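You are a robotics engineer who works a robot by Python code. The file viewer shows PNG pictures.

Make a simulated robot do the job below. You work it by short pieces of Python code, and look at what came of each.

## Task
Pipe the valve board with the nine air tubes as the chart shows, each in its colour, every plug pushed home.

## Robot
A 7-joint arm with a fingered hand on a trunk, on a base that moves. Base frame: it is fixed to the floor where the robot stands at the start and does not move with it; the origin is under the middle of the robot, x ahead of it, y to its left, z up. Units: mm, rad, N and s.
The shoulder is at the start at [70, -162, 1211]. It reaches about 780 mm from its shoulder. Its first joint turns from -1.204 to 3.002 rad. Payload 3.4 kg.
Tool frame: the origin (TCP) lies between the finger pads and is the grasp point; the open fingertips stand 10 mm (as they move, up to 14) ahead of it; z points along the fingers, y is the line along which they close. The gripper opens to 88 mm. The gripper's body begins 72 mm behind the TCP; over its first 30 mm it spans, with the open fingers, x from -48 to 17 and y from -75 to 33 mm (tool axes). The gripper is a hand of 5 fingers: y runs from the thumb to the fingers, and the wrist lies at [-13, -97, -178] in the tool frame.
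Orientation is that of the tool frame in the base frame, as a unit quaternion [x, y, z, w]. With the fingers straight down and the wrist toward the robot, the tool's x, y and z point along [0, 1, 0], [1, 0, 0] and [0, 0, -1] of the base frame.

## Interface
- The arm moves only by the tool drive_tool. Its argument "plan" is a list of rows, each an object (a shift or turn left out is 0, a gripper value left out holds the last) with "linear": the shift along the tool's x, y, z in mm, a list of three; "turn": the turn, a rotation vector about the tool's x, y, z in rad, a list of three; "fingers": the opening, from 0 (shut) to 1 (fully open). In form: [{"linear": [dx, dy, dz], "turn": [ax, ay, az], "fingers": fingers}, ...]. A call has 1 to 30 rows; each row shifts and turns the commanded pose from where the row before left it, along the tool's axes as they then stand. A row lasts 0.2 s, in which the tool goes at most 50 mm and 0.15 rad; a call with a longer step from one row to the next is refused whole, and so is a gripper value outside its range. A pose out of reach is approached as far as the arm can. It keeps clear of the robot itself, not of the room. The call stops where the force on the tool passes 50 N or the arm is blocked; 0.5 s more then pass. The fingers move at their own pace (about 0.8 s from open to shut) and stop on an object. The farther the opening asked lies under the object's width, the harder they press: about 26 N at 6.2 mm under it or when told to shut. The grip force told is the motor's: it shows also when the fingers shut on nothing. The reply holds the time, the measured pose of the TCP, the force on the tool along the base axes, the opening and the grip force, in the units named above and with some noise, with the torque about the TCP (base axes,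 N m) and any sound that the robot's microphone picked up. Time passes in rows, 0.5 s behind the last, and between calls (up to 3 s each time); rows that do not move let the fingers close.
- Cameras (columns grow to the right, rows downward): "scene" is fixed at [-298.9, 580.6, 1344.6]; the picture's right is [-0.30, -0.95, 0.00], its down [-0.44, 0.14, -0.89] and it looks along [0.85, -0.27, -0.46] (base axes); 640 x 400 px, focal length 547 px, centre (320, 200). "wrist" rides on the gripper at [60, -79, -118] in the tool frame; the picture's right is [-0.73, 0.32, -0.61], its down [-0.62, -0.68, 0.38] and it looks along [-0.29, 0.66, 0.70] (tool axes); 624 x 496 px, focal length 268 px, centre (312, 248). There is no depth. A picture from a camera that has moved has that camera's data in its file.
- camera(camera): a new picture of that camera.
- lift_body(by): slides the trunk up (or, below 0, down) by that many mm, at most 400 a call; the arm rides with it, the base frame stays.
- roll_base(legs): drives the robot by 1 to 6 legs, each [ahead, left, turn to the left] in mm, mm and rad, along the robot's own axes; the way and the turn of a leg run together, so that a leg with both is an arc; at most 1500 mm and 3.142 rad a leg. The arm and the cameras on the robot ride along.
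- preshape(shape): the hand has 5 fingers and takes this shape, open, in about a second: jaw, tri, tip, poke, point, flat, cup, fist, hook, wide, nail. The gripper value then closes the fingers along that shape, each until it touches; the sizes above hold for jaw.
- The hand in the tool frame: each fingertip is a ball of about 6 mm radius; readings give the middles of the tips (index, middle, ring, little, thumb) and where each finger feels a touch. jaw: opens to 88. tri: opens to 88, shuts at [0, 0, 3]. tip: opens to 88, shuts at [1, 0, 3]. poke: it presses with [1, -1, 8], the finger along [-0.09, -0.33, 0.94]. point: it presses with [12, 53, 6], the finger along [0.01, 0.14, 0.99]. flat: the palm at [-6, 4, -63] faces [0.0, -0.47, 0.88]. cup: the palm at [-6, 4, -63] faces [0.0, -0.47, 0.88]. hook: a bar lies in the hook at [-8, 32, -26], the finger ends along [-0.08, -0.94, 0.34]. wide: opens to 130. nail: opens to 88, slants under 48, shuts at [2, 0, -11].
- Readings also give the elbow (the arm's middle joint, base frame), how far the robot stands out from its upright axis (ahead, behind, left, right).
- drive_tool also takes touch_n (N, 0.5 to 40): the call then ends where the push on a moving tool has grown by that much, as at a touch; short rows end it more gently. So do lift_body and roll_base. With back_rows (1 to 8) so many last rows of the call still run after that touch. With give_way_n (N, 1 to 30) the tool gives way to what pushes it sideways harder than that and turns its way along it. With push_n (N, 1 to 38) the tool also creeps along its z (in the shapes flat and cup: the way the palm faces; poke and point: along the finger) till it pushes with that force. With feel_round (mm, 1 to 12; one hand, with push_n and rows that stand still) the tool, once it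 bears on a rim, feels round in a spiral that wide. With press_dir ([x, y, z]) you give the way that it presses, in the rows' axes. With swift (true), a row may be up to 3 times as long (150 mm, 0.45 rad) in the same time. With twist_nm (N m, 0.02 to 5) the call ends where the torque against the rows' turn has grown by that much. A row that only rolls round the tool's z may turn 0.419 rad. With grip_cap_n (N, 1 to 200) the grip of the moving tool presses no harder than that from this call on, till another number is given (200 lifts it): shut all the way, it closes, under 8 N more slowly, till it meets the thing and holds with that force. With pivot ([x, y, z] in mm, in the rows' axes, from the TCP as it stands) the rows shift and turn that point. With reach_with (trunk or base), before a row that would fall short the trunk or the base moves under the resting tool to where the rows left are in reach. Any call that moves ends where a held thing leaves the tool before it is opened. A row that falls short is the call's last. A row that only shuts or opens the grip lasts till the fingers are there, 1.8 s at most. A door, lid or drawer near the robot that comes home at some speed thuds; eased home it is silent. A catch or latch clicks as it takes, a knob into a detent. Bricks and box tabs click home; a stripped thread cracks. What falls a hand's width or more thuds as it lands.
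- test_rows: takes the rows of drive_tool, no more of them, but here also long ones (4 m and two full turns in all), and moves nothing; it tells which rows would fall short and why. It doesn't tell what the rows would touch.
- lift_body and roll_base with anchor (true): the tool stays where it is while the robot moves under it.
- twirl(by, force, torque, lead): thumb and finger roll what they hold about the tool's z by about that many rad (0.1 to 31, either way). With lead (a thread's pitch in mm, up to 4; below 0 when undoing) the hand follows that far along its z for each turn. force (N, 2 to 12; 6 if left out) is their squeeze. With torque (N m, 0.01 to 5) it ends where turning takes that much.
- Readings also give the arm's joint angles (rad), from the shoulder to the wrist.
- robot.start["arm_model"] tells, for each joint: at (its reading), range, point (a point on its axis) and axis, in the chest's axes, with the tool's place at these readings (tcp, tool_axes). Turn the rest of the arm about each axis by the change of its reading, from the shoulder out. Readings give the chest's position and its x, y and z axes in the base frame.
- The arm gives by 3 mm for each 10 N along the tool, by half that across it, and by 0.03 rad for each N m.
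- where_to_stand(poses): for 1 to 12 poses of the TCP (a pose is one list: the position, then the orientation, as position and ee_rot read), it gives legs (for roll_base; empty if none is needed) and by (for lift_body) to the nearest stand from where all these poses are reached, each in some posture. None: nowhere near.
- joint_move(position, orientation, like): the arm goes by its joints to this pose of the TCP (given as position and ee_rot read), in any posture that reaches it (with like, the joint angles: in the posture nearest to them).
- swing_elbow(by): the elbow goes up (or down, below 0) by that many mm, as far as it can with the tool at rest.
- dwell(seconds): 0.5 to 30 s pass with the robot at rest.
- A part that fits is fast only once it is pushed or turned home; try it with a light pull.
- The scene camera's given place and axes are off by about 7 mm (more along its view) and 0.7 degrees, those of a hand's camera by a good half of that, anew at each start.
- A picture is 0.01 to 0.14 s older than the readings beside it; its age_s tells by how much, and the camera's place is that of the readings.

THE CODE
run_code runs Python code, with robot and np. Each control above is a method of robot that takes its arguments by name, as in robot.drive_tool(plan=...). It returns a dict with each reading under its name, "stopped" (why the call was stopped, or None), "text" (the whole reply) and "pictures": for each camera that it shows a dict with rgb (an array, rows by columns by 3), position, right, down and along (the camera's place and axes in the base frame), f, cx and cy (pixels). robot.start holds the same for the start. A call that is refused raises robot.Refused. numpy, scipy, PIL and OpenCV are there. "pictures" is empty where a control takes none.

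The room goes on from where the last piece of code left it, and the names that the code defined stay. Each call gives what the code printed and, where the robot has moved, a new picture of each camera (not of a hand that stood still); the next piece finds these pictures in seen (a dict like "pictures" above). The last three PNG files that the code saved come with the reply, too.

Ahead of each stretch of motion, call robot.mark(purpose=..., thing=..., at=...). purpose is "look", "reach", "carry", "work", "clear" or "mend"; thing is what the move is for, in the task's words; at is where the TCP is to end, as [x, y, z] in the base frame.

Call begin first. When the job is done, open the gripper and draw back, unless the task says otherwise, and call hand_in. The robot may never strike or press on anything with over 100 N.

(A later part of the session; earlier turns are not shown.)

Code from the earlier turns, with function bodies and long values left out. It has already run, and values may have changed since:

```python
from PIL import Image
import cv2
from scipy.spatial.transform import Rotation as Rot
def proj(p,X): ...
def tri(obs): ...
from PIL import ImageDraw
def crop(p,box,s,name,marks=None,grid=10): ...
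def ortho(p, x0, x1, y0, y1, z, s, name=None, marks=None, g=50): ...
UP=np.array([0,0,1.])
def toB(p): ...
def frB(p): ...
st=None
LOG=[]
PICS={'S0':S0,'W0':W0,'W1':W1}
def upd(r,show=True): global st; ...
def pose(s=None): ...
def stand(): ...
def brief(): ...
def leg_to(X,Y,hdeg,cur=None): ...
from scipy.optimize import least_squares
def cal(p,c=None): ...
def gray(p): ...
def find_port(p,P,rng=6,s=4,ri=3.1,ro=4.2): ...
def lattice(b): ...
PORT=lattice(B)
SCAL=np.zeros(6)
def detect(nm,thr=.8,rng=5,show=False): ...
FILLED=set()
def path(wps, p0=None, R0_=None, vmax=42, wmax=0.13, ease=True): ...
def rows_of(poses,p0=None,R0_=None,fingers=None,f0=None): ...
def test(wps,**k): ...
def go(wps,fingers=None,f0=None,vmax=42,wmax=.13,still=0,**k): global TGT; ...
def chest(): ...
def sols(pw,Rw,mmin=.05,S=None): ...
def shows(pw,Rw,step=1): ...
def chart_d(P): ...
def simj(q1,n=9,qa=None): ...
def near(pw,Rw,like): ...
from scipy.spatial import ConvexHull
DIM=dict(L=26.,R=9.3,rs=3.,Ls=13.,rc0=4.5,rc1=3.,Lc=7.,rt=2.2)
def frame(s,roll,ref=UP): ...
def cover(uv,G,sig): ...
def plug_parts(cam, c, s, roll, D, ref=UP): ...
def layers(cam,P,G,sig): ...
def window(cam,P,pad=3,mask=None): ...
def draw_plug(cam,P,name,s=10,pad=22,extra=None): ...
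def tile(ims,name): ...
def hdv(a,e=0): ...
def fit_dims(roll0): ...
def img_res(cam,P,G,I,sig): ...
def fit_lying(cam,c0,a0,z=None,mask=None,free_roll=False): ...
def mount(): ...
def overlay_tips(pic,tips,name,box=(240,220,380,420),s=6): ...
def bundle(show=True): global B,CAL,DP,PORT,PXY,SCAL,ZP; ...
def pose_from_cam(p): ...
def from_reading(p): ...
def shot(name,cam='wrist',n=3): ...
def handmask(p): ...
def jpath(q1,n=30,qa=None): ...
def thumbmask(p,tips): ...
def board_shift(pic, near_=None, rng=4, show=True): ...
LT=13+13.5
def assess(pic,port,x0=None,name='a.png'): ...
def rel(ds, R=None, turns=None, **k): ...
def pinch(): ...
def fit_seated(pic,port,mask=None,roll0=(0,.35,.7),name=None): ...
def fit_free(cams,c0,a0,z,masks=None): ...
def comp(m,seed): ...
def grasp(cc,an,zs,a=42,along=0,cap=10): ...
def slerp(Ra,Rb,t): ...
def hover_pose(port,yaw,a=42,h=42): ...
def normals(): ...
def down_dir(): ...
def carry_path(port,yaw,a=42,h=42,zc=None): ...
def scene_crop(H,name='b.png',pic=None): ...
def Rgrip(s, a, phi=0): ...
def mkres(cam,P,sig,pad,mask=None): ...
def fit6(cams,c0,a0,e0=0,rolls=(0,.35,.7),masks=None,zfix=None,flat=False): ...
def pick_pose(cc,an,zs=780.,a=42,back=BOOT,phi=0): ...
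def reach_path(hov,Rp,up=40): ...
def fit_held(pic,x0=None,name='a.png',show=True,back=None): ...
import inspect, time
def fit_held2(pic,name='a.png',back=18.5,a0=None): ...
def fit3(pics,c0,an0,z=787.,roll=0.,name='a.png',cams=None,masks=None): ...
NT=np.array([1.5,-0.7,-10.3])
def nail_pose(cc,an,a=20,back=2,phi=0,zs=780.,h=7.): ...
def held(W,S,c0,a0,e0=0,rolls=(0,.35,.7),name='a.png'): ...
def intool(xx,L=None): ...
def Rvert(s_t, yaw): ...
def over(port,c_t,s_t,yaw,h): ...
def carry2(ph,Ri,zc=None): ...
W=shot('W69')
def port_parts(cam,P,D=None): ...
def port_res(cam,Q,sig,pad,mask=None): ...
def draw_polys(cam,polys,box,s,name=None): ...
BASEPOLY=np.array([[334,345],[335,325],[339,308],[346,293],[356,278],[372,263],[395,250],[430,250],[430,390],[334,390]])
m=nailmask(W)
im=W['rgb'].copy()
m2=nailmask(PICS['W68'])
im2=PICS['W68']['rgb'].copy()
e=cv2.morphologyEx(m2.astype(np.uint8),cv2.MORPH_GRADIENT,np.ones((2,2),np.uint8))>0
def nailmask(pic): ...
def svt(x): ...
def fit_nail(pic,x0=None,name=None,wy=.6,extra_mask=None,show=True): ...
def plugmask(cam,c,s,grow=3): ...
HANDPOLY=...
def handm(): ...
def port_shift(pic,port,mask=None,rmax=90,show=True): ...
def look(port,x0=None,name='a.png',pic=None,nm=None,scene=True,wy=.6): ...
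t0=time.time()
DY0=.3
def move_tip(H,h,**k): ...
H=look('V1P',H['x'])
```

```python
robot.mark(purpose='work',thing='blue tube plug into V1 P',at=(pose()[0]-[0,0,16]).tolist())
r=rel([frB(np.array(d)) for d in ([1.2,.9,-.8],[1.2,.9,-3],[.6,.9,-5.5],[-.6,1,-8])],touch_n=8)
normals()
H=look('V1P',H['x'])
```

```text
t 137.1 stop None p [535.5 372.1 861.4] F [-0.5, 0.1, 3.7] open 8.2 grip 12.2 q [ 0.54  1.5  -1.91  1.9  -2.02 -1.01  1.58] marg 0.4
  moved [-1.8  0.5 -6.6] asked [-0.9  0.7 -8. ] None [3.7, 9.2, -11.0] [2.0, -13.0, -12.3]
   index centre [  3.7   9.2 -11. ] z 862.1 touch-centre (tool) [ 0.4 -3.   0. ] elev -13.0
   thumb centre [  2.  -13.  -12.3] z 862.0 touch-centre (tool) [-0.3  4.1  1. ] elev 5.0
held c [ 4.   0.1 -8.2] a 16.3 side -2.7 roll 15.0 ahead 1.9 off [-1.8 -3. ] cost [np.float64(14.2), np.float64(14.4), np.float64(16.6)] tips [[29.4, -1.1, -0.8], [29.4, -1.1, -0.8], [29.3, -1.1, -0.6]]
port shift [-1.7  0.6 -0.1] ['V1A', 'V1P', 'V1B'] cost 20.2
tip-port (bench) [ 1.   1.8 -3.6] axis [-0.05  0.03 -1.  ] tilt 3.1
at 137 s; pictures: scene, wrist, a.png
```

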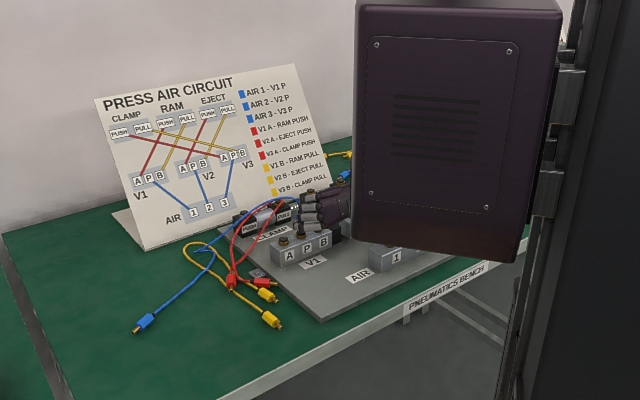

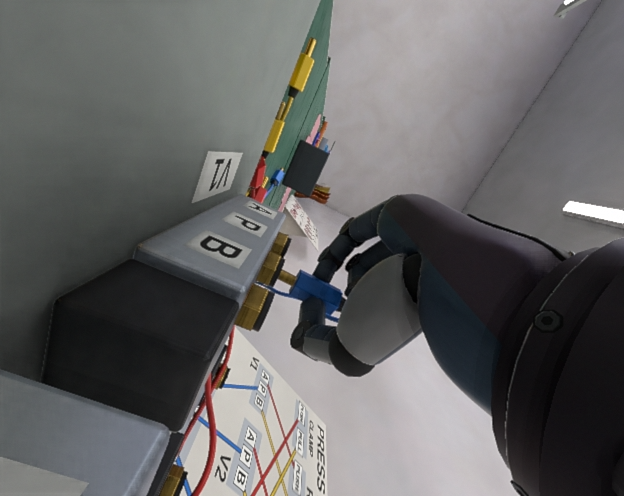

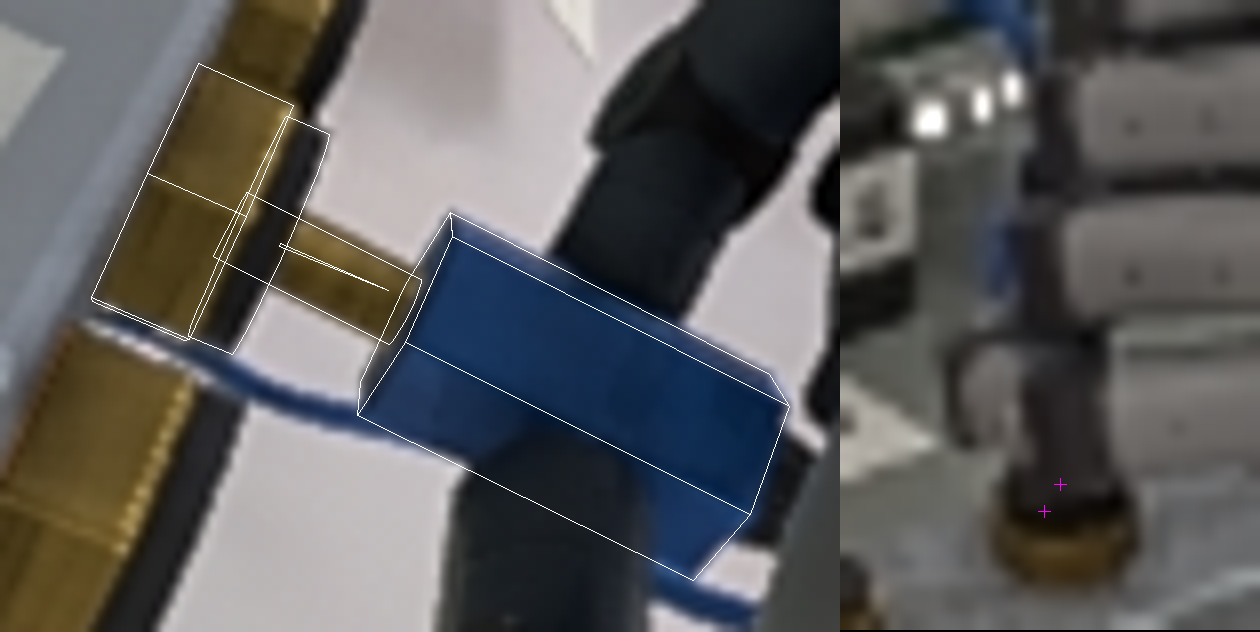

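```python
r=rel([frB(np.array(d)) for d in ([-.4,-.2,-2.5],[-.8,-.4,-5],[-1,-.5,-7.5],[-1,-.5,-9.5])],touch_n=9)
normals();print(st['torque'],st['text'][-300:])
H=look('V1P',H['x'])
```

```text
t 138.3 stop None p [535.8 372.2 855. ] F [-0.6, -0.1, 11.4] open 8.2 grip 11.7 q [ 0.53  1.47 -1.91  1.86 -2.02 -1.03  1.58] marg 0.39
  moved [ 0.3  0.1 -6.4] asked [-0.8 -0.8 -9.5] None [3.7, 9.2, -11.0] [0.9, -12.0, -12.7]
   index centre [  3.7   9.2 -11. ] z 855.7 touch-centre (tool) [ 0.6 -3.2  0.3] elev -17.0
   thumb centre [  0.9 -12.  -12.7] z 856.9 touch-centre (tool) [0.2 3.3 2.1] elev -8.0
[-0.11, 0.1, -0.06] rn about the tool's z of: [0.524, -0.698]
trunk travel left (down, up): [-698.0, 242.0]
robot x, y, heading: [109.0, 286.7, 0.974]
stands out: [308.0, 261.0, 261.0, 529.0]
chest position: [109.2, 285.9, 1213.1]
chest axes: [[0.5634, 0.8262, 0.0011], [-0.8262, 0.5634, 0.0013], [0.0004, -0.0017, 1.0]]
held c [  2.5  -1.4 -11.7] a 30.4 side 5.3 roll 16.0 ahead 0.2 off [ 0.3 -0. ] cost [np.float64(14.4), np.float64(15.5), np.float64(15.6)] tips [[25.2, 1.1, 1.6], [29.5, -4.8, -6.3], [25.5, 0.5, 1.1]]
port shift [ 8.4 14.9  3.3] ['V1A', 'V1P', 'V1B'] cost 34.4
tip-port (bench) [ -6.7  -9.  -10. ] axis [ 0.09  0.27 -0.96] tilt 16.5
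at 138 s; pictures: scene, wrist, a.png
```

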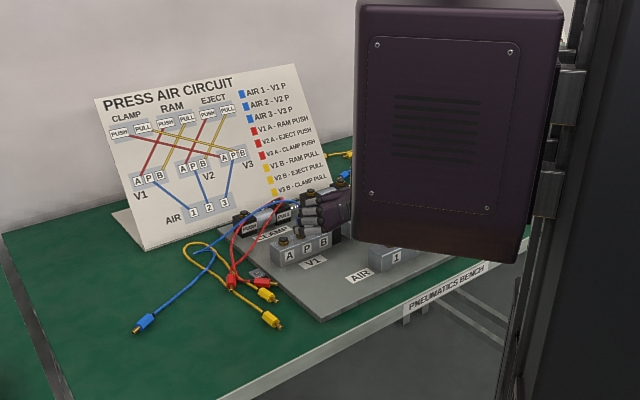

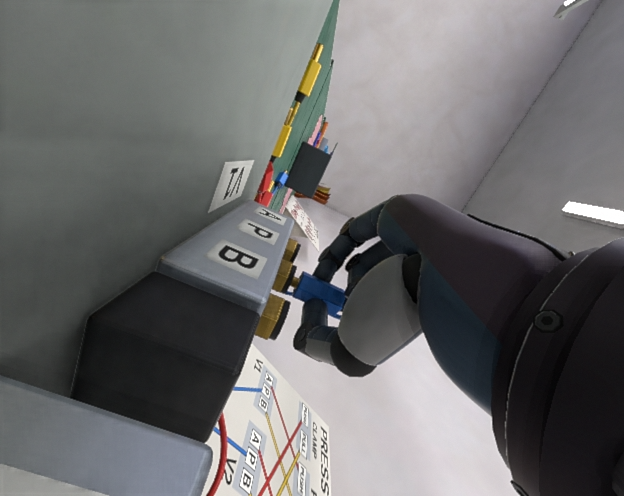

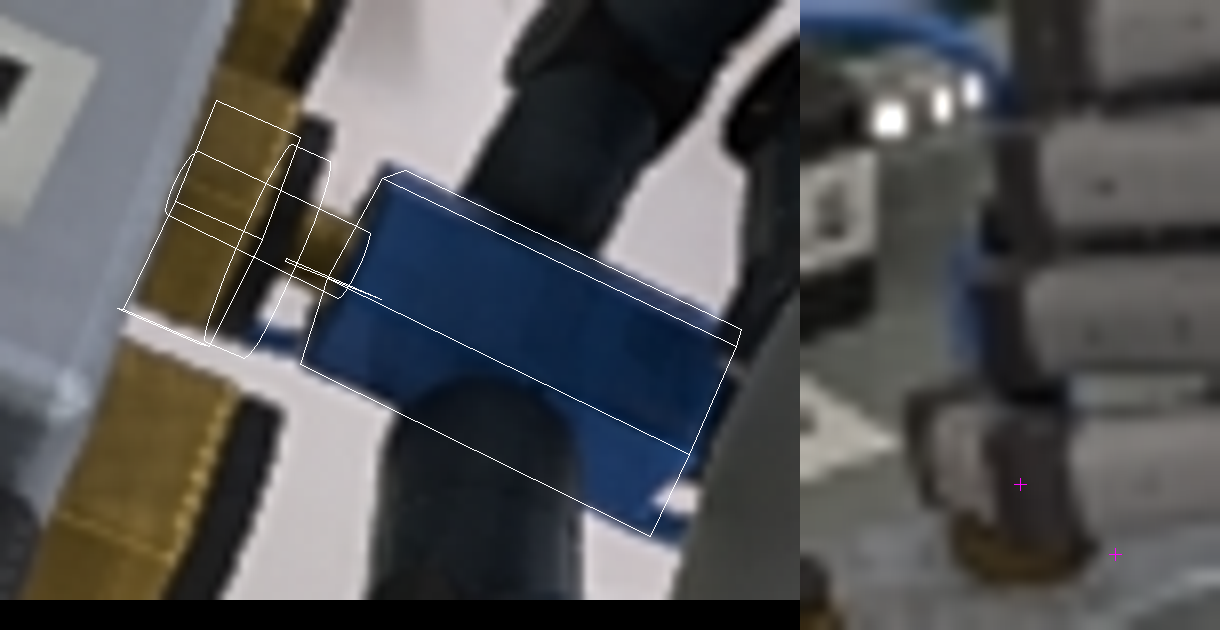

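```python
def side(pic,port,name='a.png',s=18,d=np.zeros(3),zr=(-12,42)):
    cam=cal(pic);P=PORT[port]+d;v=P-cam['position'];v[2]=0;v/=np.linalg.norm(v);l=np.cross(v,UP)
    zs=zr[1]-(np.arange(int((zr[1]-zr[0])*s))+.5)/s;ls=(np.arange(44*s)+.5)/s-22
    X=P+ls[None,:,None]*l+zs[:,None,None]*UP;uv=proj(cam,X)
    im=Image.fromarray(cv2.remap(pic['rgb'],(uv[...,0]-.5).astype(np.float32),(uv[...,1]-.5).astype(np.float32),cv2.INTER_CUBIC));dd=ImageDraw.Draw(im)
    for z in range(-10,zr[1],1):
        y=(zr[1]-z)*s;dd.line([0,y,22 if z%5==0 else 9,y],fill='yellow')
        if z%5==0: dd.text((25,y-5),str(z),fill='yellow')
    dd.line([22*s,0,22*s,25],fill='yellow')
    if name: im.save(name)
    return im
i0=side(H['W'],'V1P',None,12)
r=upd(robot.drive_tool(plan=[{'linear':[0,0,0],'fingers':0}]+[{'linear':[0,0,0]}],grip_cap_n=22));print(st['fingertips'][0],st['fingertips'][4]);normals()
r=rel([[0,0,-2.5],[0,0,-5],[0,0,-7.5],[0,0,-10]],touch_n=13)
normals();print(st['torque'],[k for k in st.keys()],st.get('sound'))
W=shot('W70');tile([i0,side(W,'V1P',None,12)],'a.png')
```

```text
t 138.8 stop None p [536.2 371.2 853.3] F [0.4, 0.5, 11.0] open 8.2 grip 21.9 q [ 0.53  1.47 -1.91  1.86 -2.02 -1.03  1.58] marg 0.39
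[3.3, 8.8, -10.9] [0.9, -12.0, -12.7]
   index centre [  3.3   8.8 -10.9] z 854.3 touch-centre (tool) [-0.5 -2.9  0.1] elev 3.0
   thumb centre [  0.9 -12.  -12.7] z 855.2 touch-centre (tool) [0.9 4.4 1.7] elev -12.0
t 140.5 stop stopped in row 4: the force on the tool changed by as much as was asked; the commanded pose now lies on the row's line, as far along as the tool got p [535.5 372.3 849. ] F [-0.9, -0.6, 5.1] open 7.3 grip 21.8 q [ 0.52  1.46 -1.91  1.85 -2.01 -1.03  1.58] marg 0.38
  moved [-0.7  1.1 -4.3] asked [  0   0 -10] None [3.2, 7.9, -11.1] [-0.4, -11.3, -13.2]
   index centre [  3.2   7.9 -11.1] z 850.1 touch-centre (tool) [-0.3 -2.   1. ] elev -5.0
   thumb centre [ -0.4 -11.3 -13.2] z 852.4 touch-centre (tool) [0.7 3.5 1.3] elev -11.0
[-0.03, 0.04, -0.04] ['stopped', 'text', 'time', 'position', 'ee_rot', 'force', 'torque', 'opening', 'grip_force', 'shape', 'fingertips', 'touch', 'joint angles', 'elbow', "joints allow a turn about the tool's z of", 'trunk travel left (down, up)', 'robot x, y, heading', 'stands out', 'chest position', 'chest axes', 'heard', 'stopped in row 4'] None
at 141 s; pictures: scene, wrist, a.png
```

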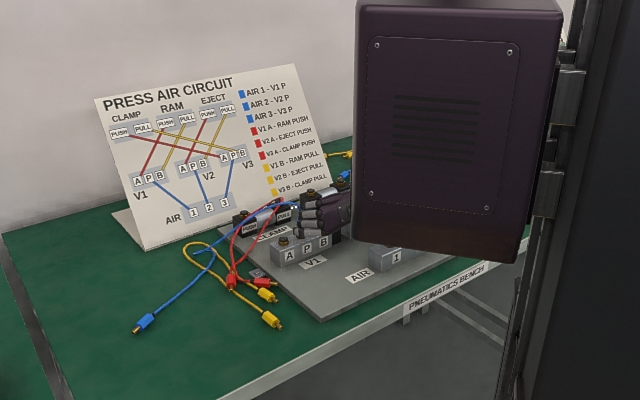

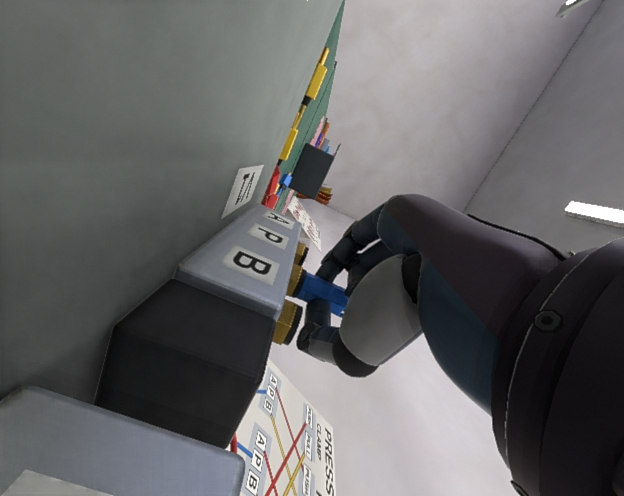

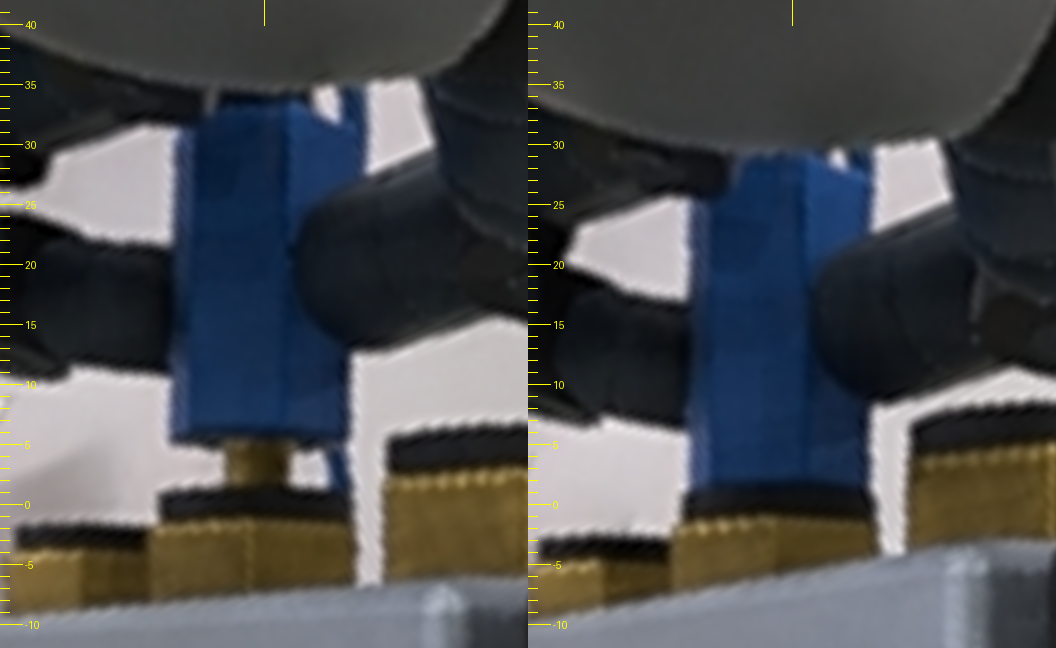

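```python
print(st['heard'])
z0=pose()[0][2]
r=rel([[0,0,2.5],[0,0,5],[0,0,7.5],[0,0,9]],touch_n=12)
print(st.get('heard'))
W=shot('W71');side(W,'V1P','a.png',12);
```

```text
snap
t 141.7 stop None p [534.7 372.4 853.5] F [1.1, 0.0, -9.0] open 6.4 grip 21.7 q [ 0.53  1.48 -1.9   1.88 -2.01 -1.02  1.57] marg 0.4
  moved [-0.8  0.1  4.5] asked [0 0 9] None [3.2, 7.9, -11.1] [0.3, -12.6, -12.7]
None
at 142 s; pictures: scene, wrist, a.png
```

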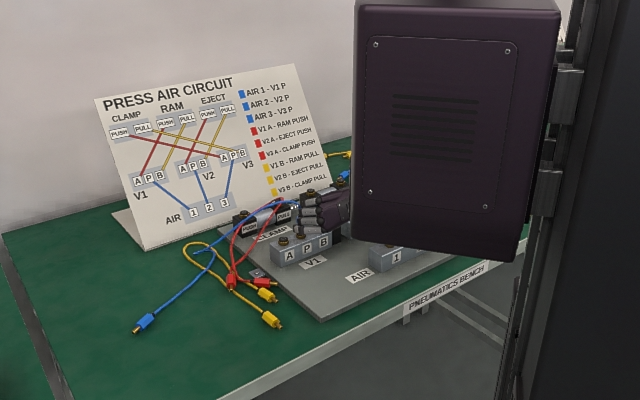

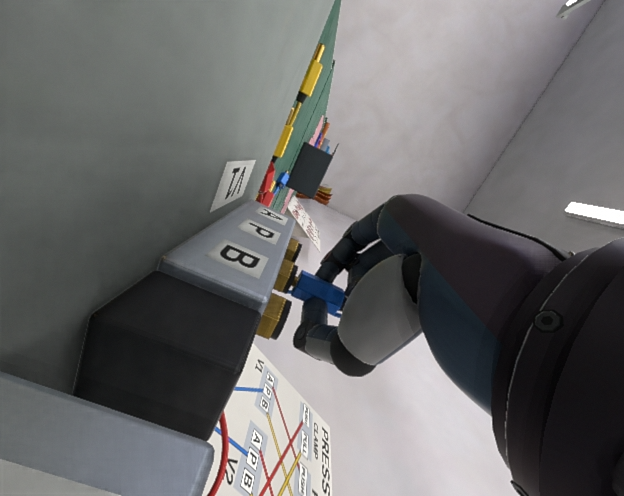

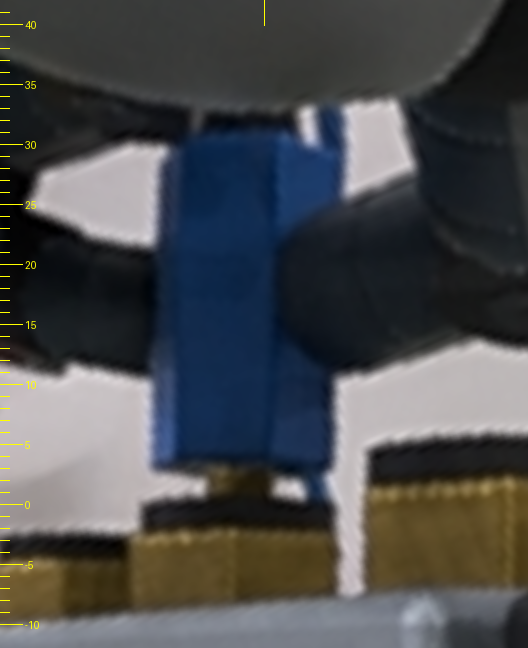

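```python
r=rel([[0,0,-2],[0,0,-4]])
print(st.get('heard'))
W=shot('W72');side(W,'V1P','a.png',12);
```

```text
t 142.4 stop None p [534.4 372.5 852.1] F [0.8, 1.3, -1.3] open 6.2 grip 22.0 q [ 0.52  1.47 -1.91  1.87 -2.01 -1.03  1.57] marg 0.39
  moved [-0.3  0.1 -1.4] asked [ 0  0 -4] None [3.2, 7.2, -10.4] [-0.4, -11.7, -11.7]
None
at 142 s; pictures: scene, wrist, a.png
```

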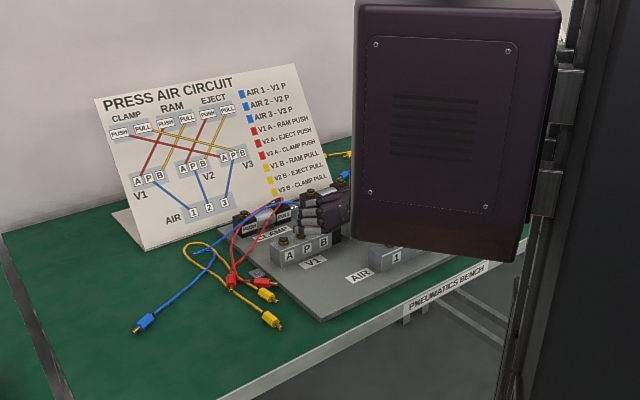

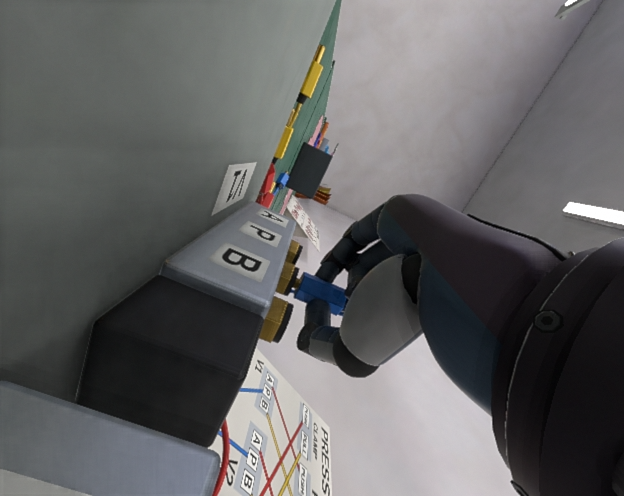

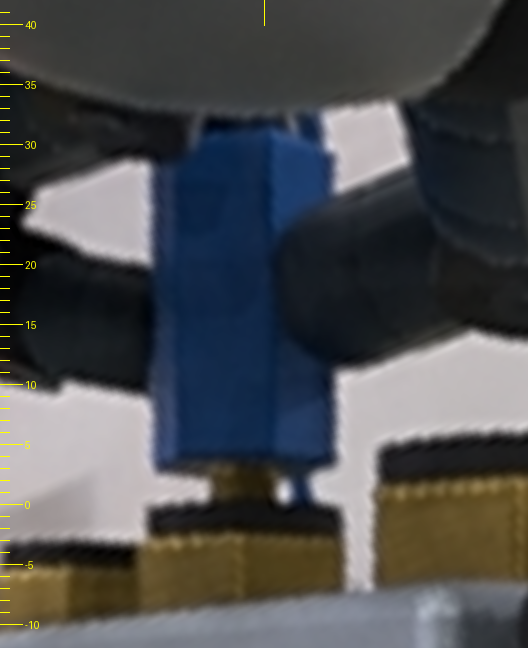

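```python
r=rel([[0.5,0,-3],[.5,0,-6],[.5,0,-9],[.5,0,-12],[.5,0,-14]])
print(st.get('heard'),st['torque']);normals()
W=shot('W73');side(W,'V1P','a.png',12);
```

```text
t 143.8 stop None p [534.7 371.5 844.6] F [-1.0, 0.8, 17.1] open 6.2 grip 21.8 q [ 0.51  1.44 -1.91  1.83 -2.01 -1.05  1.58] marg 0.36
  moved [ 0.3 -1.  -7.5] asked [  0.5   0.  -14. ] None [3.2, 7.2, -10.4] [-4.2, -9.6, -13.1]
None [-0.12, 0.18, -0.03]
   index centre [  3.2   7.2 -10.4] z 845.4 touch-centre (tool) [-2.  -1.2  0.1] elev 48.0
   thumb centre [ -4.2  -9.6 -13.1] z 851.6 touch-centre (tool) [0.7 2.2 0.2] elev -13.0
at 144 s; pictures: scene, wrist, a.png
```

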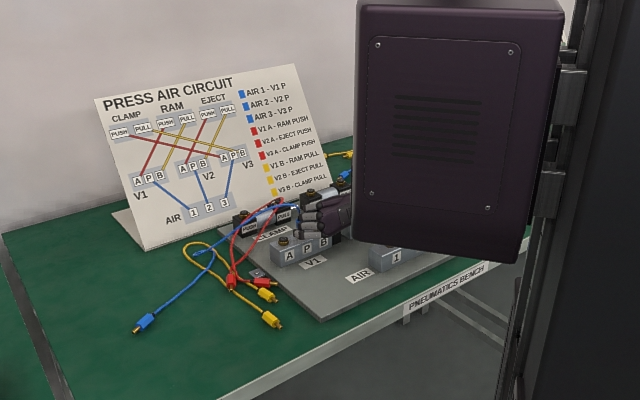

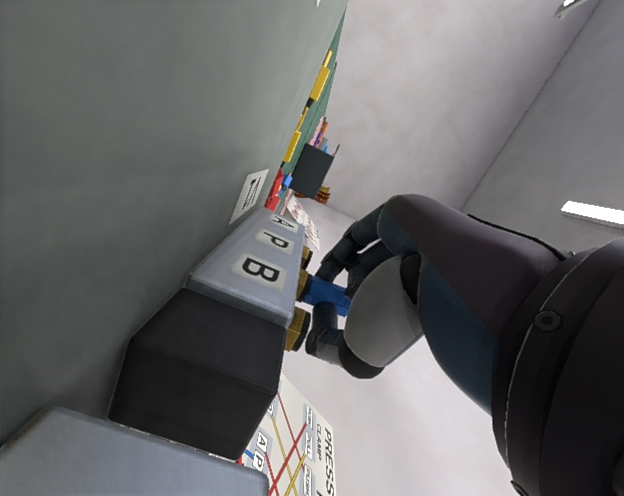

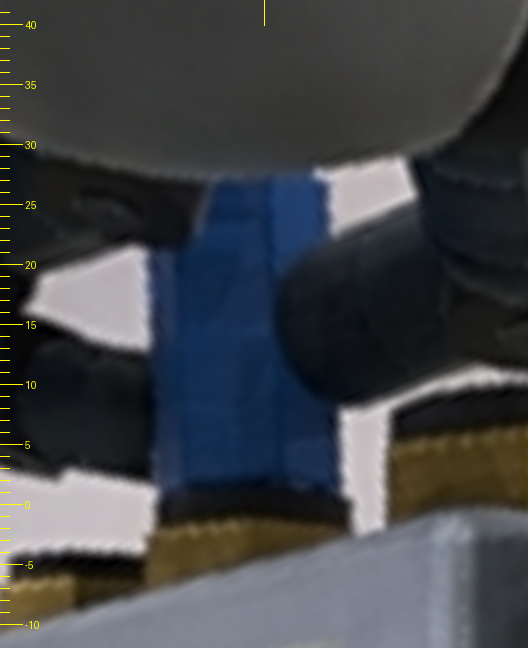

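```python
FILLED.add('V1P')
p,R=pose();hb=R[:,2].copy();hb[2]=0;hb/=np.linalg.norm(hb)
robot.mark(purpose='clear',thing='blue tube plug in V1 P',at=(p-hb*35+[0,0,75]).tolist())
r=rel([[0,0,4],[0,0,7]-hb*1,[0,0,9]-hb*4,[0,0,16]-hb*14,[0,0,32]-hb*26,[0,0,55]-hb*34,[0,0,80]-hb*38],fingers=.27)
print(st.get('heard'),st.get('touch'))
W=shot('W74');S=shot('S74','scene',6);side(W,'V1P','a.png',12)
crop(S,(120,160,360,345),5,'b.png')
```

```text
t 146.3 stop None p [511.8 342.  917.2] F [0.8, 0.6, -0.6] open 24.7 grip 0.1 q [ 0.48  1.7  -1.89  2.12 -2.08 -1.01  1.54] marg 0.39
  moved [-22.9 -29.5  72.6] asked [-22.9 -30.3  80. ] None [1.3, 17.7, -11.6] [1.0, -19.2, -12.0]
None None
at 146 s; pictures: scene, wrist, a.png, b.png
```

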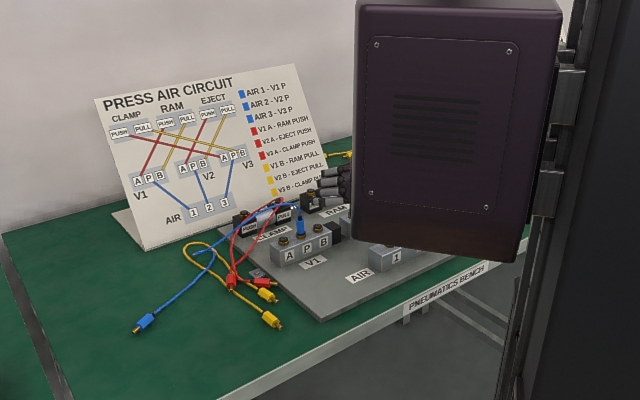

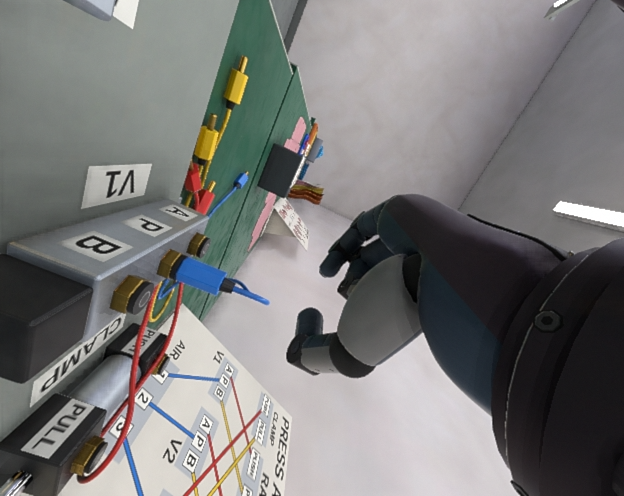

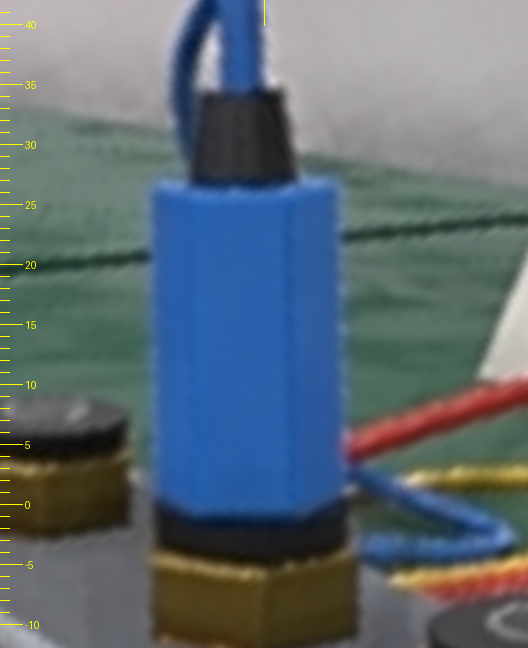

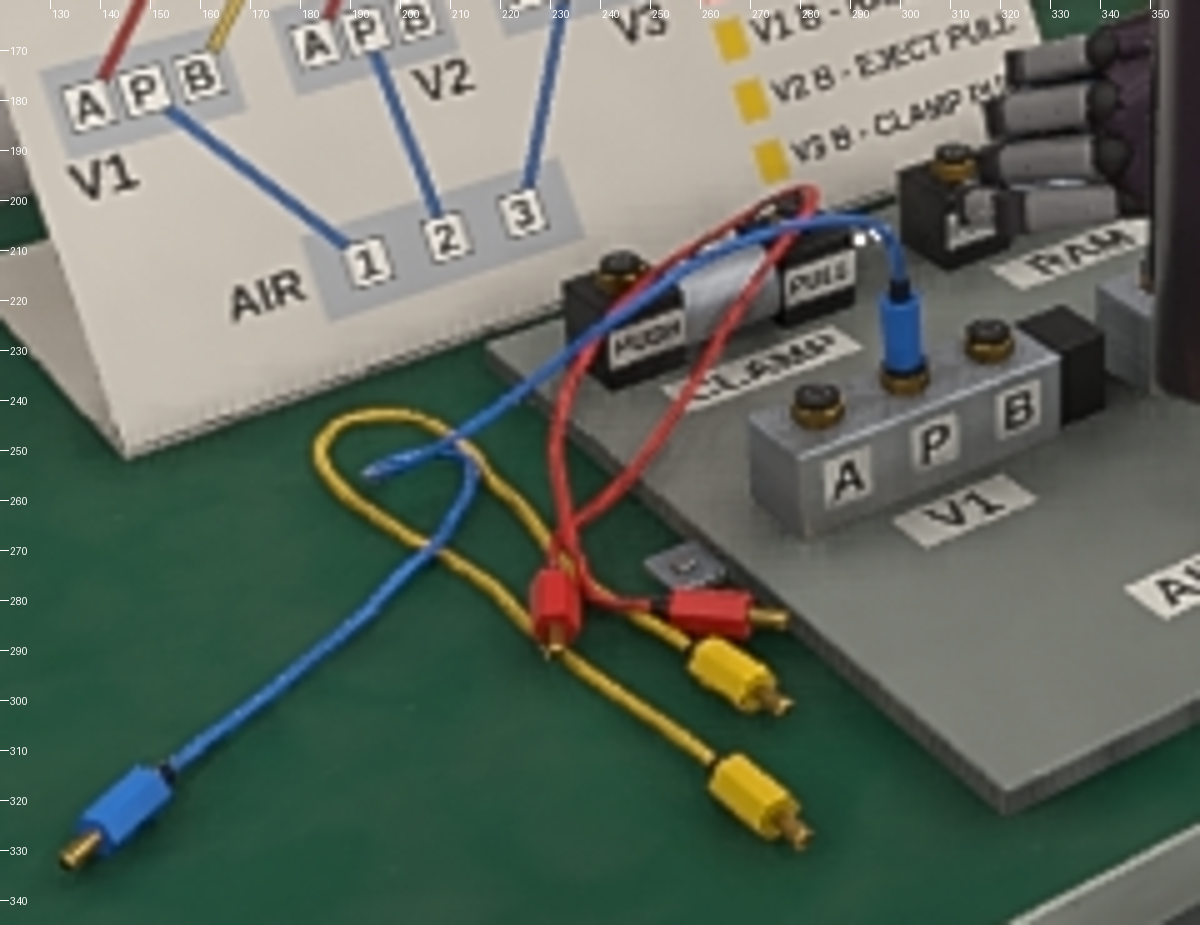

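```python
print([k for k in PICS][-45:])
P0=np.array([470,480,787.])
for k,pc in PICS.items():
    if isinstance(pc,dict) and pc['rgb'].shape[1]==624 and pc['reply']['time']>80:
        c_=cal(pc);d=P0-c_['position'];uv=proj(c_,P0)
        if d@c_['along']>0 and 20<uv[0]<604 and 20<uv[1]<476: print(k,pc['reply']['time'],uv.round(),np.linalg.norm(d).round(),'elev',np.degrees(np.arcsin(-d[2]/np.linalg.norm(d))).round())
ortho(cal(S,SCAL),330,620,380,680,786,3.5,'a.png',g=20);
```

```text
['S39', 'W39', 'W40', 'S40', 'W41', 'W42', 'W43', 'W44', 'S44', 'W45', 'W46', 'W47', 'W48', 'W49', 'W50', 'W51', 'S51', 'W52', 'S52', 'W53', 'W60', 'W61', 'W62', 'W63', 'S63', 'W64', 'W65', 'W66', 'S66', 'W67', 'S67', 'W68', 'S68', 'W69', 'S69', 'S70', 'W71', 'S71', 'W72', 'S72', 'W73', 'S73', 'W70', 'W74', 'S74']
Traceback (most recent call last):
  File "code112", line 5, in <module>
    if isinstance(pc,dict) and pc['rgb'].shape[1]==624 and pc['reply']['time']>80:
                                                           ~~~~~~~~~~~^^^^^^^^
KeyError: 'time'
at 146 s; pictures: none, as the robot has not moved
```

```python
for k,pc in PICS.items():
    if isinstance(pc,dict) and 'rgb' in pc and pc['rgb'].shape[1]==624 and pc.get('reply',{}).get('time',0)>80:
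        c_=cal(pc);d=P0-c_['position'];uv=proj(c_,P0)
        if d@c_['along']>0 and 20<uv[0]<604 and 20<uv[1]<476: print(k,pc['reply']['time'],uv.round(),np.linalg.norm(d).round(),'elev',np.degrees(np.arcsin(-d[2]/np.linalg.norm(d))).round())
ortho(cal(S,SCAL),330,620,380,680,786,3.5,'a.png',g=20);
```

```text
W37 81.7 [261. 203.] 253.0 elev 27.0
W38 83.3 [269. 208.] 253.0 elev 25.0
W39 83.3 [269. 208.] 253.0 elev 25.0
W40 88.0 [252. 263.] 221.0 elev 60.0
W41 92.5 [272. 256.] 196.0 elev 51.0
W42 93.4 [267. 272.] 212.0 elev 54.0
W43 95.1 [317. 397.] 174.0 elev 74.0
W44 95.1 [317. 397.] 174.0 elev 74.0
W69 134.0 [230. 171.] 275.0 elev 15.0
W71 141.7 [263. 188.] 268.0 elev 8.0
W72 142.4 [264. 189.] 268.0 elev 7.0
W73 143.8 [270. 191.] 267.0 elev 5.0
W70 140.5 [267. 189.] 268.0 elev 7.0
W74 146.3 [199. 186.] 309.0 elev 19.0
at 146 s; pictures: a.png
```

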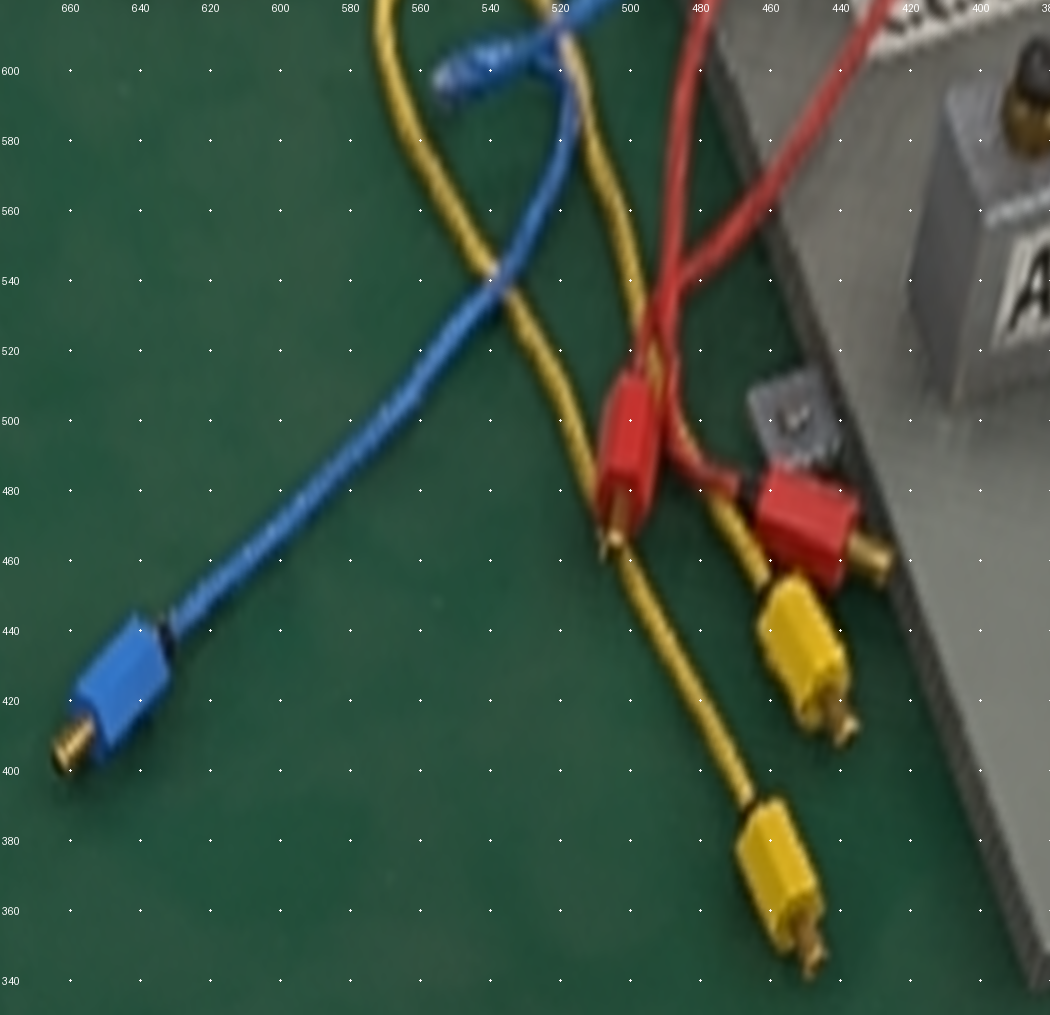

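```python
crop(PICS['S65'],(140,270,215,345),12,'a.png',grid=5)
crop(PICS['W65'],(270,190,400,390),5,'b.png')
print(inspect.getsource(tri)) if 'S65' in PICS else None
```

```text
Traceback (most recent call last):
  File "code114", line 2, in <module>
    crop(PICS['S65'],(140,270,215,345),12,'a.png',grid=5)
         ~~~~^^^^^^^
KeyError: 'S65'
at 146 s; pictures: none, as the robot has not moved
```

```python
Sa,Wa=PICS['S67'],PICS['W67'];pa,Ra=pose(Wa['reply']);fa=np.array(Wa['reply']['fingertips'])
crop(Sa,(135,260,210,335),12,'a.png',grid=5,marks=proj(cal(Sa,SCAL),pa+fa@Ra.T))
crop(Wa,(270,190,400,390),5,'b.png',marks=proj(mount(),fa))
```

```text
at 146 s; pictures: a.png, b.png
```

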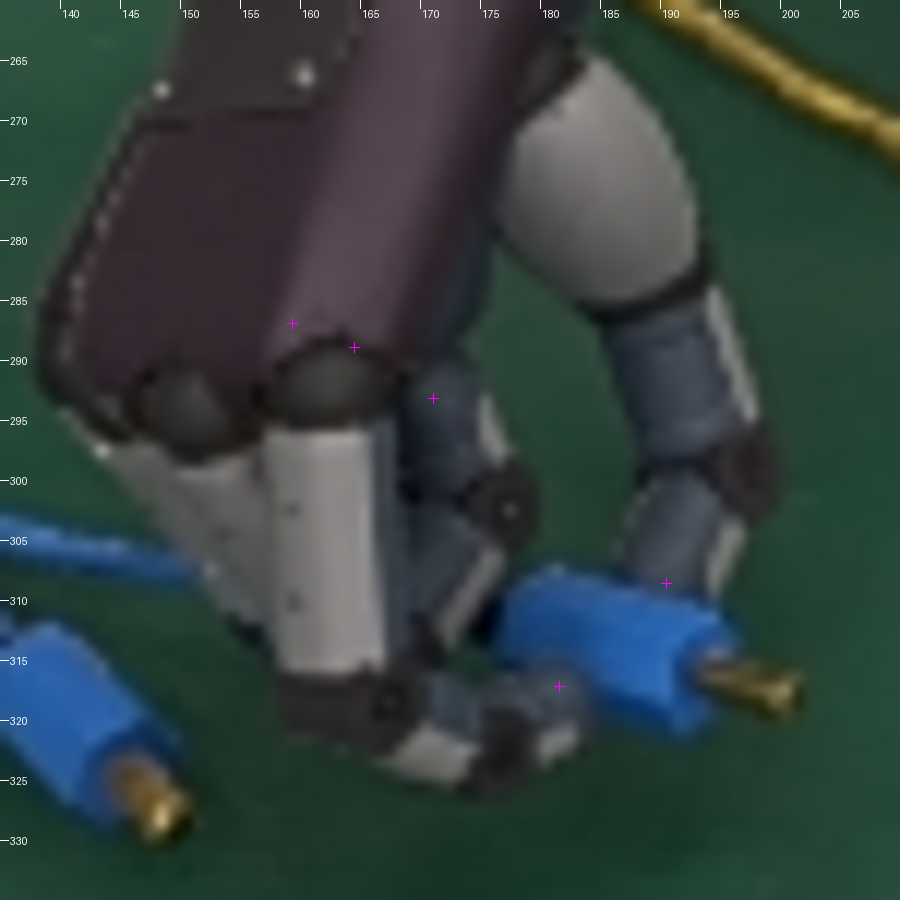

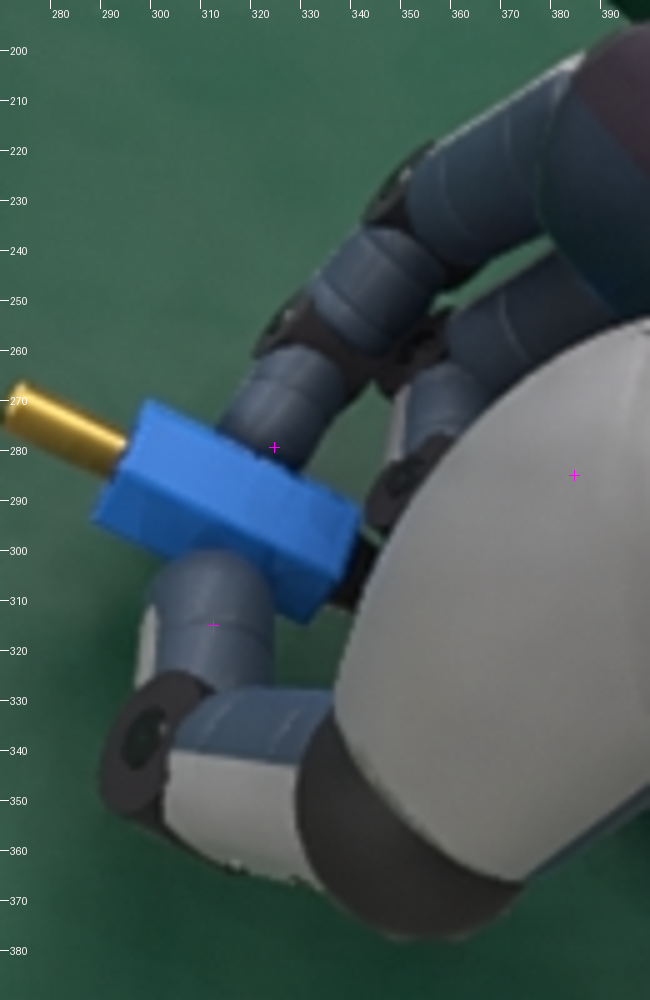

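```python
SCa,CWa=cal(Sa,SCAL),cal(Wa)
for n,su,wu in [('thumb IP',(197.5,298.5),(298.5,338)),('index DIP',(177,322.5),(326,255.5)),('index PIP',(167.5,318.5),(350,227)),('mid DIP',(177.5,302.5),(350,286)),('mid PIP',(170,314),(353,259)),('thumb MP',(189,284),(345,355)),('index MCP',(162,292.5),(400,208))]:
    try: X,e=tri([(SCa,*su),(CWa,*wu)])
    except TypeError: X,e=tri([(SCa,su),(CWa,wu)])
    print(n,(Ra.T@(X-pa)).round(1),e)
print(fa)
```

```text
thumb IP [  7.1 -31.4 -17.3] [1.0, 1.0]
index DIP [  7.8  24.2 -12.1] [0.8, 0.8]
index PIP [  9.4  38.1 -29.1] [0.3, 0.3]
mid DIP [ -1.4   0.2 -31.5] [0.7, 0.7]
mid PIP [ -1.4  22.1 -26.2] [0.3, 0.3]
thumb MP [ -2.7 -36.9 -40.6] [1.3, 1.3]
index MCP [  9.2  27.  -65.9] [0.4, 0.4]
[[  2.9   9.1 -11.3]
 [ -7.4  -0.8 -48. ]
 [-20.8  -4.2 -54.2]
 [-30.5  -5.  -57.9]
 [  1.8 -14.2 -10.9]]
at 146 s; pictures: none, as the robot has not moved
```

```python
def nail_pose(c,s,a=25,back=5,phi=0,dz=-.4):
    Rp=Rgrip(s,np.radians(a),np.radians(phi));return np.array(c,float)+[0,0,dz]-s*back-Rp@NT,Rp
NT=np.array([1.8,-0.9,-11.])
c0=np.array([481,501.6,791.]);s0=hdv(np.radians(173))
g,Rp=nail_pose(c0,s0,24,5,6);hov=g+[0,0,30]
def reach2(hov,Rp,zc=None,up=15):
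    p,R=pose();zc=zc or max(p[2],hov[2]+40)+up
    def at(t,z): q=p*(1-t)+hov*t;q[2]=z;return q
    return [(at(.15,p[2]+(zc-p[2])*.8),slerp(R,Rp,.2)),(at(.6,zc),slerp(R,Rp,.7)),(hov+[0,0,28],slerp(R,Rp,.98)),(hov,Rp)]
w=reach2(hov,Rp,950);print(np.degrees(Rot.from_matrix(pose()[1].T@Rp).magnitude()))
test(w+[(g,Rp)])
```

```text
109.23293273900174
17 would fall short: row 14, 15, 16, 17 (row 14: joint 1 at its end (1 is at the shoulder); short by 8.0 mm and 0.035 rad; another posture of the arm reaches the last pose; with reach_with the robot looks for a place from which the rows are in reach)
fingertips at the last pose, as now bent (base frame): [[488.0, 519.0, 789.0], [506.0, 499.0, 814.0], [521.0, 494.0, 815.0], [531.0, 493.0, 816.0], [485.0, 483.0, 793.0]]
at 146 s; pictures: scene, wrist
```

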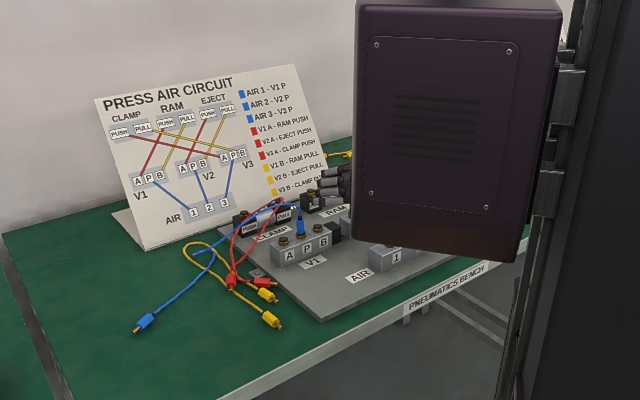

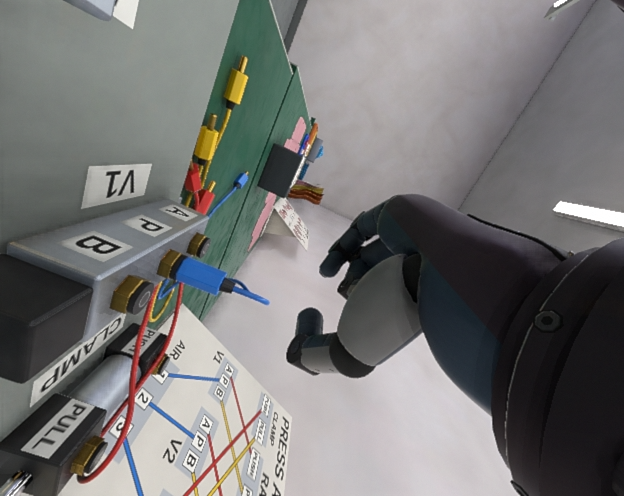

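```python
print(st['joint angles'],st['elbow'])
print('pick');shows(g,Rp,2)
ct=np.array([1.8+5*np.cos(.4),-.9,-11+5*np.sin(.4)]);stl=np.array([np.cos(.4),0,np.sin(.4)])
pi_,Ri=over('CLpush',ct,stl,122,0);print('CLpush');shows(pi_,Ri,3)
p,R=pose()
def variants(hov,Rp,end=None,zcs=(950,),show=True):
    p,R=pose();out=[]
    for zc in zcs:
      for f1,f2 in((.2,.7),(.05,.35),(.45,.9),(.7,1.)):
        def at(t,z): q=p*(1-t)+hov*t;q[2]=z;return q
        w=[(at(.15,p[2]+(zc-p[2])*.8),slerp(R,Rp,f1)),(at(.6,zc),slerp(R,Rp,f2)),(hov+[0,0,28],slerp(R,Rp,.98 if f2<1 else 1)),(hov,Rp)]
        rows=rows_of(path(w+(end or [])));t=robot.test_rows(plan=rows[:30])['text'].split('\n')[0]
        if show: print(zc,f1,f2,len(rows),t[:170])
        out.append((w,'every row' in t))
    return out
V=variants(hov,Rp,[(g,Rp)],(950,1020))
```

```text
[0.478, 1.702, -1.89, 2.119, -2.075, -1.007, 1.545] [528.7, 68.3, 1222.7]
pick
   [ 1.36  1.01 -2.34  1.73  2.35 -0.05 -0.51] [ 638.   45. 1156.] 0.23
   [ 1.03  1.11 -1.86  1.73  1.63 -0.26  0.05] [ 615.   12. 1123.] 0.7
   [ 0.62  1.11 -1.31  1.73  1.49 -0.47  0.05] [ 587.   -9. 1085.] 0.78
   [ 0.29  1.02 -0.83  1.73  1.38 -0.68 -0.01] [ 555.  -17. 1046.] 0.73
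   [ 0.1   0.87 -0.49  1.73  1.28 -0.89 -0.08] [ 521.  -12. 1008.] 0.53
   [ 0.01  0.7  -0.23  1.73  1.17 -1.09 -0.16] [488.   6. 973.] 0.32
   [-0.02  0.52 -0.03  1.73  1.06 -1.28 -0.26] [458.  36. 944.] 0.13
   [-0.01  0.61 -0.13  1.73 -2.02  1.19  2.93] [473.  20. 958.] 0.07
CLpush
   [ 1.42  1.34 -2.49  1.64 -2.02 -0.75  1.95] [ 592.  -46. 1177.] 0.08
   [ 0.07  1.38 -0.87  1.64 -2.54 -0.52  2.29] [ 546.  -82. 1134.] 0.32
   [-0.35  0.79  0.21  1.64  2.08 -0.71 -2.74] [ 445.  -62. 1004.] 0.26
   [-0.24  0.54  0.44  1.64  1.74 -1.   -2.61] [421. -13. 956.] 0.39
   [-0.09  0.32  0.67  1.64  1.49 -1.31 -2.6 ] [415.  53. 925.] 0.1
   [ 0.54  1.42 -1.43  1.64  0.81  0.58 -1.  ] [ 562.  -72. 1150.] 0.83
   [-0.3   1.23 -0.32  1.64  0.06  0.45 -0.43] [ 514.  -92. 1098.] 0.85
   [-0.38  0.97  0.05  1.64 -0.73  0.55  0.18] [ 470.  -83. 1041.] 0.77
   [-0.32  0.71  0.29  1.64 -1.19  0.81  0.46] [436. -48. 987.] 0.61
   [-0.19  0.47  0.51  1.64 -1.49  1.11  0.55] [417.   8. 944.] 0.31
950 0.2 0.7 17 would fall short: row 14, 15, 16, 17 (row 14: joint 1 at its end (1 is at the shoulder); short by 8.0 mm and 0.035 rad; another posture of the arm reaches the last pose; 
950 0.05 0.35 17 every row is in reach
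950 0.45 0.9 19 would fall short: row 17, 18, 19 (row 17: joint 1 at its end (1 is at the shoulder); short by 39.0 mm and 0.052 rad; another posture of the arm reaches the last pose; wit
950 0.7 1.0 21 would fall short: row 19, 20, 21 (row 19: joint 1 at its end (1 is at the shoulder); short by 40.0 mm and 0.0 rad; another posture of the arm reaches the last pose; with 
1020 0.2 0.7 18 would fall short: row 5, 6, 7, 8, 9, 10, 11 (row 5: joint 4 at its end (1 is at the shoulder); short by 9.0 mm and 0.122 rad; another posture of the arm reaches the last 
1020 0.05 0.35 19 would fall short: row 5, 6, 7 (row 5: joint 4 at its end (1 is at the shoulder); short by 14.0 mm and 0.122 rad; another posture of the arm reaches the last pose; with re
1020 0.45 0.9 21 would fall short: row 7, 8, 19, 20, 21 (row 7: joint 4 at its end (1 is at the shoulder); short by 7.0 mm and 0.07 rad; another posture of the arm reaches the last pose; 
1020 0.7 1.0 22 would fall short: row 20, 21, 22 (row 20: joint 1 at its end (1 is at the shoulder); short by 41.0 mm and 0.0 rad; another posture of the arm reaches the last pose; with
at 146 s; pictures: scene, wrist
```

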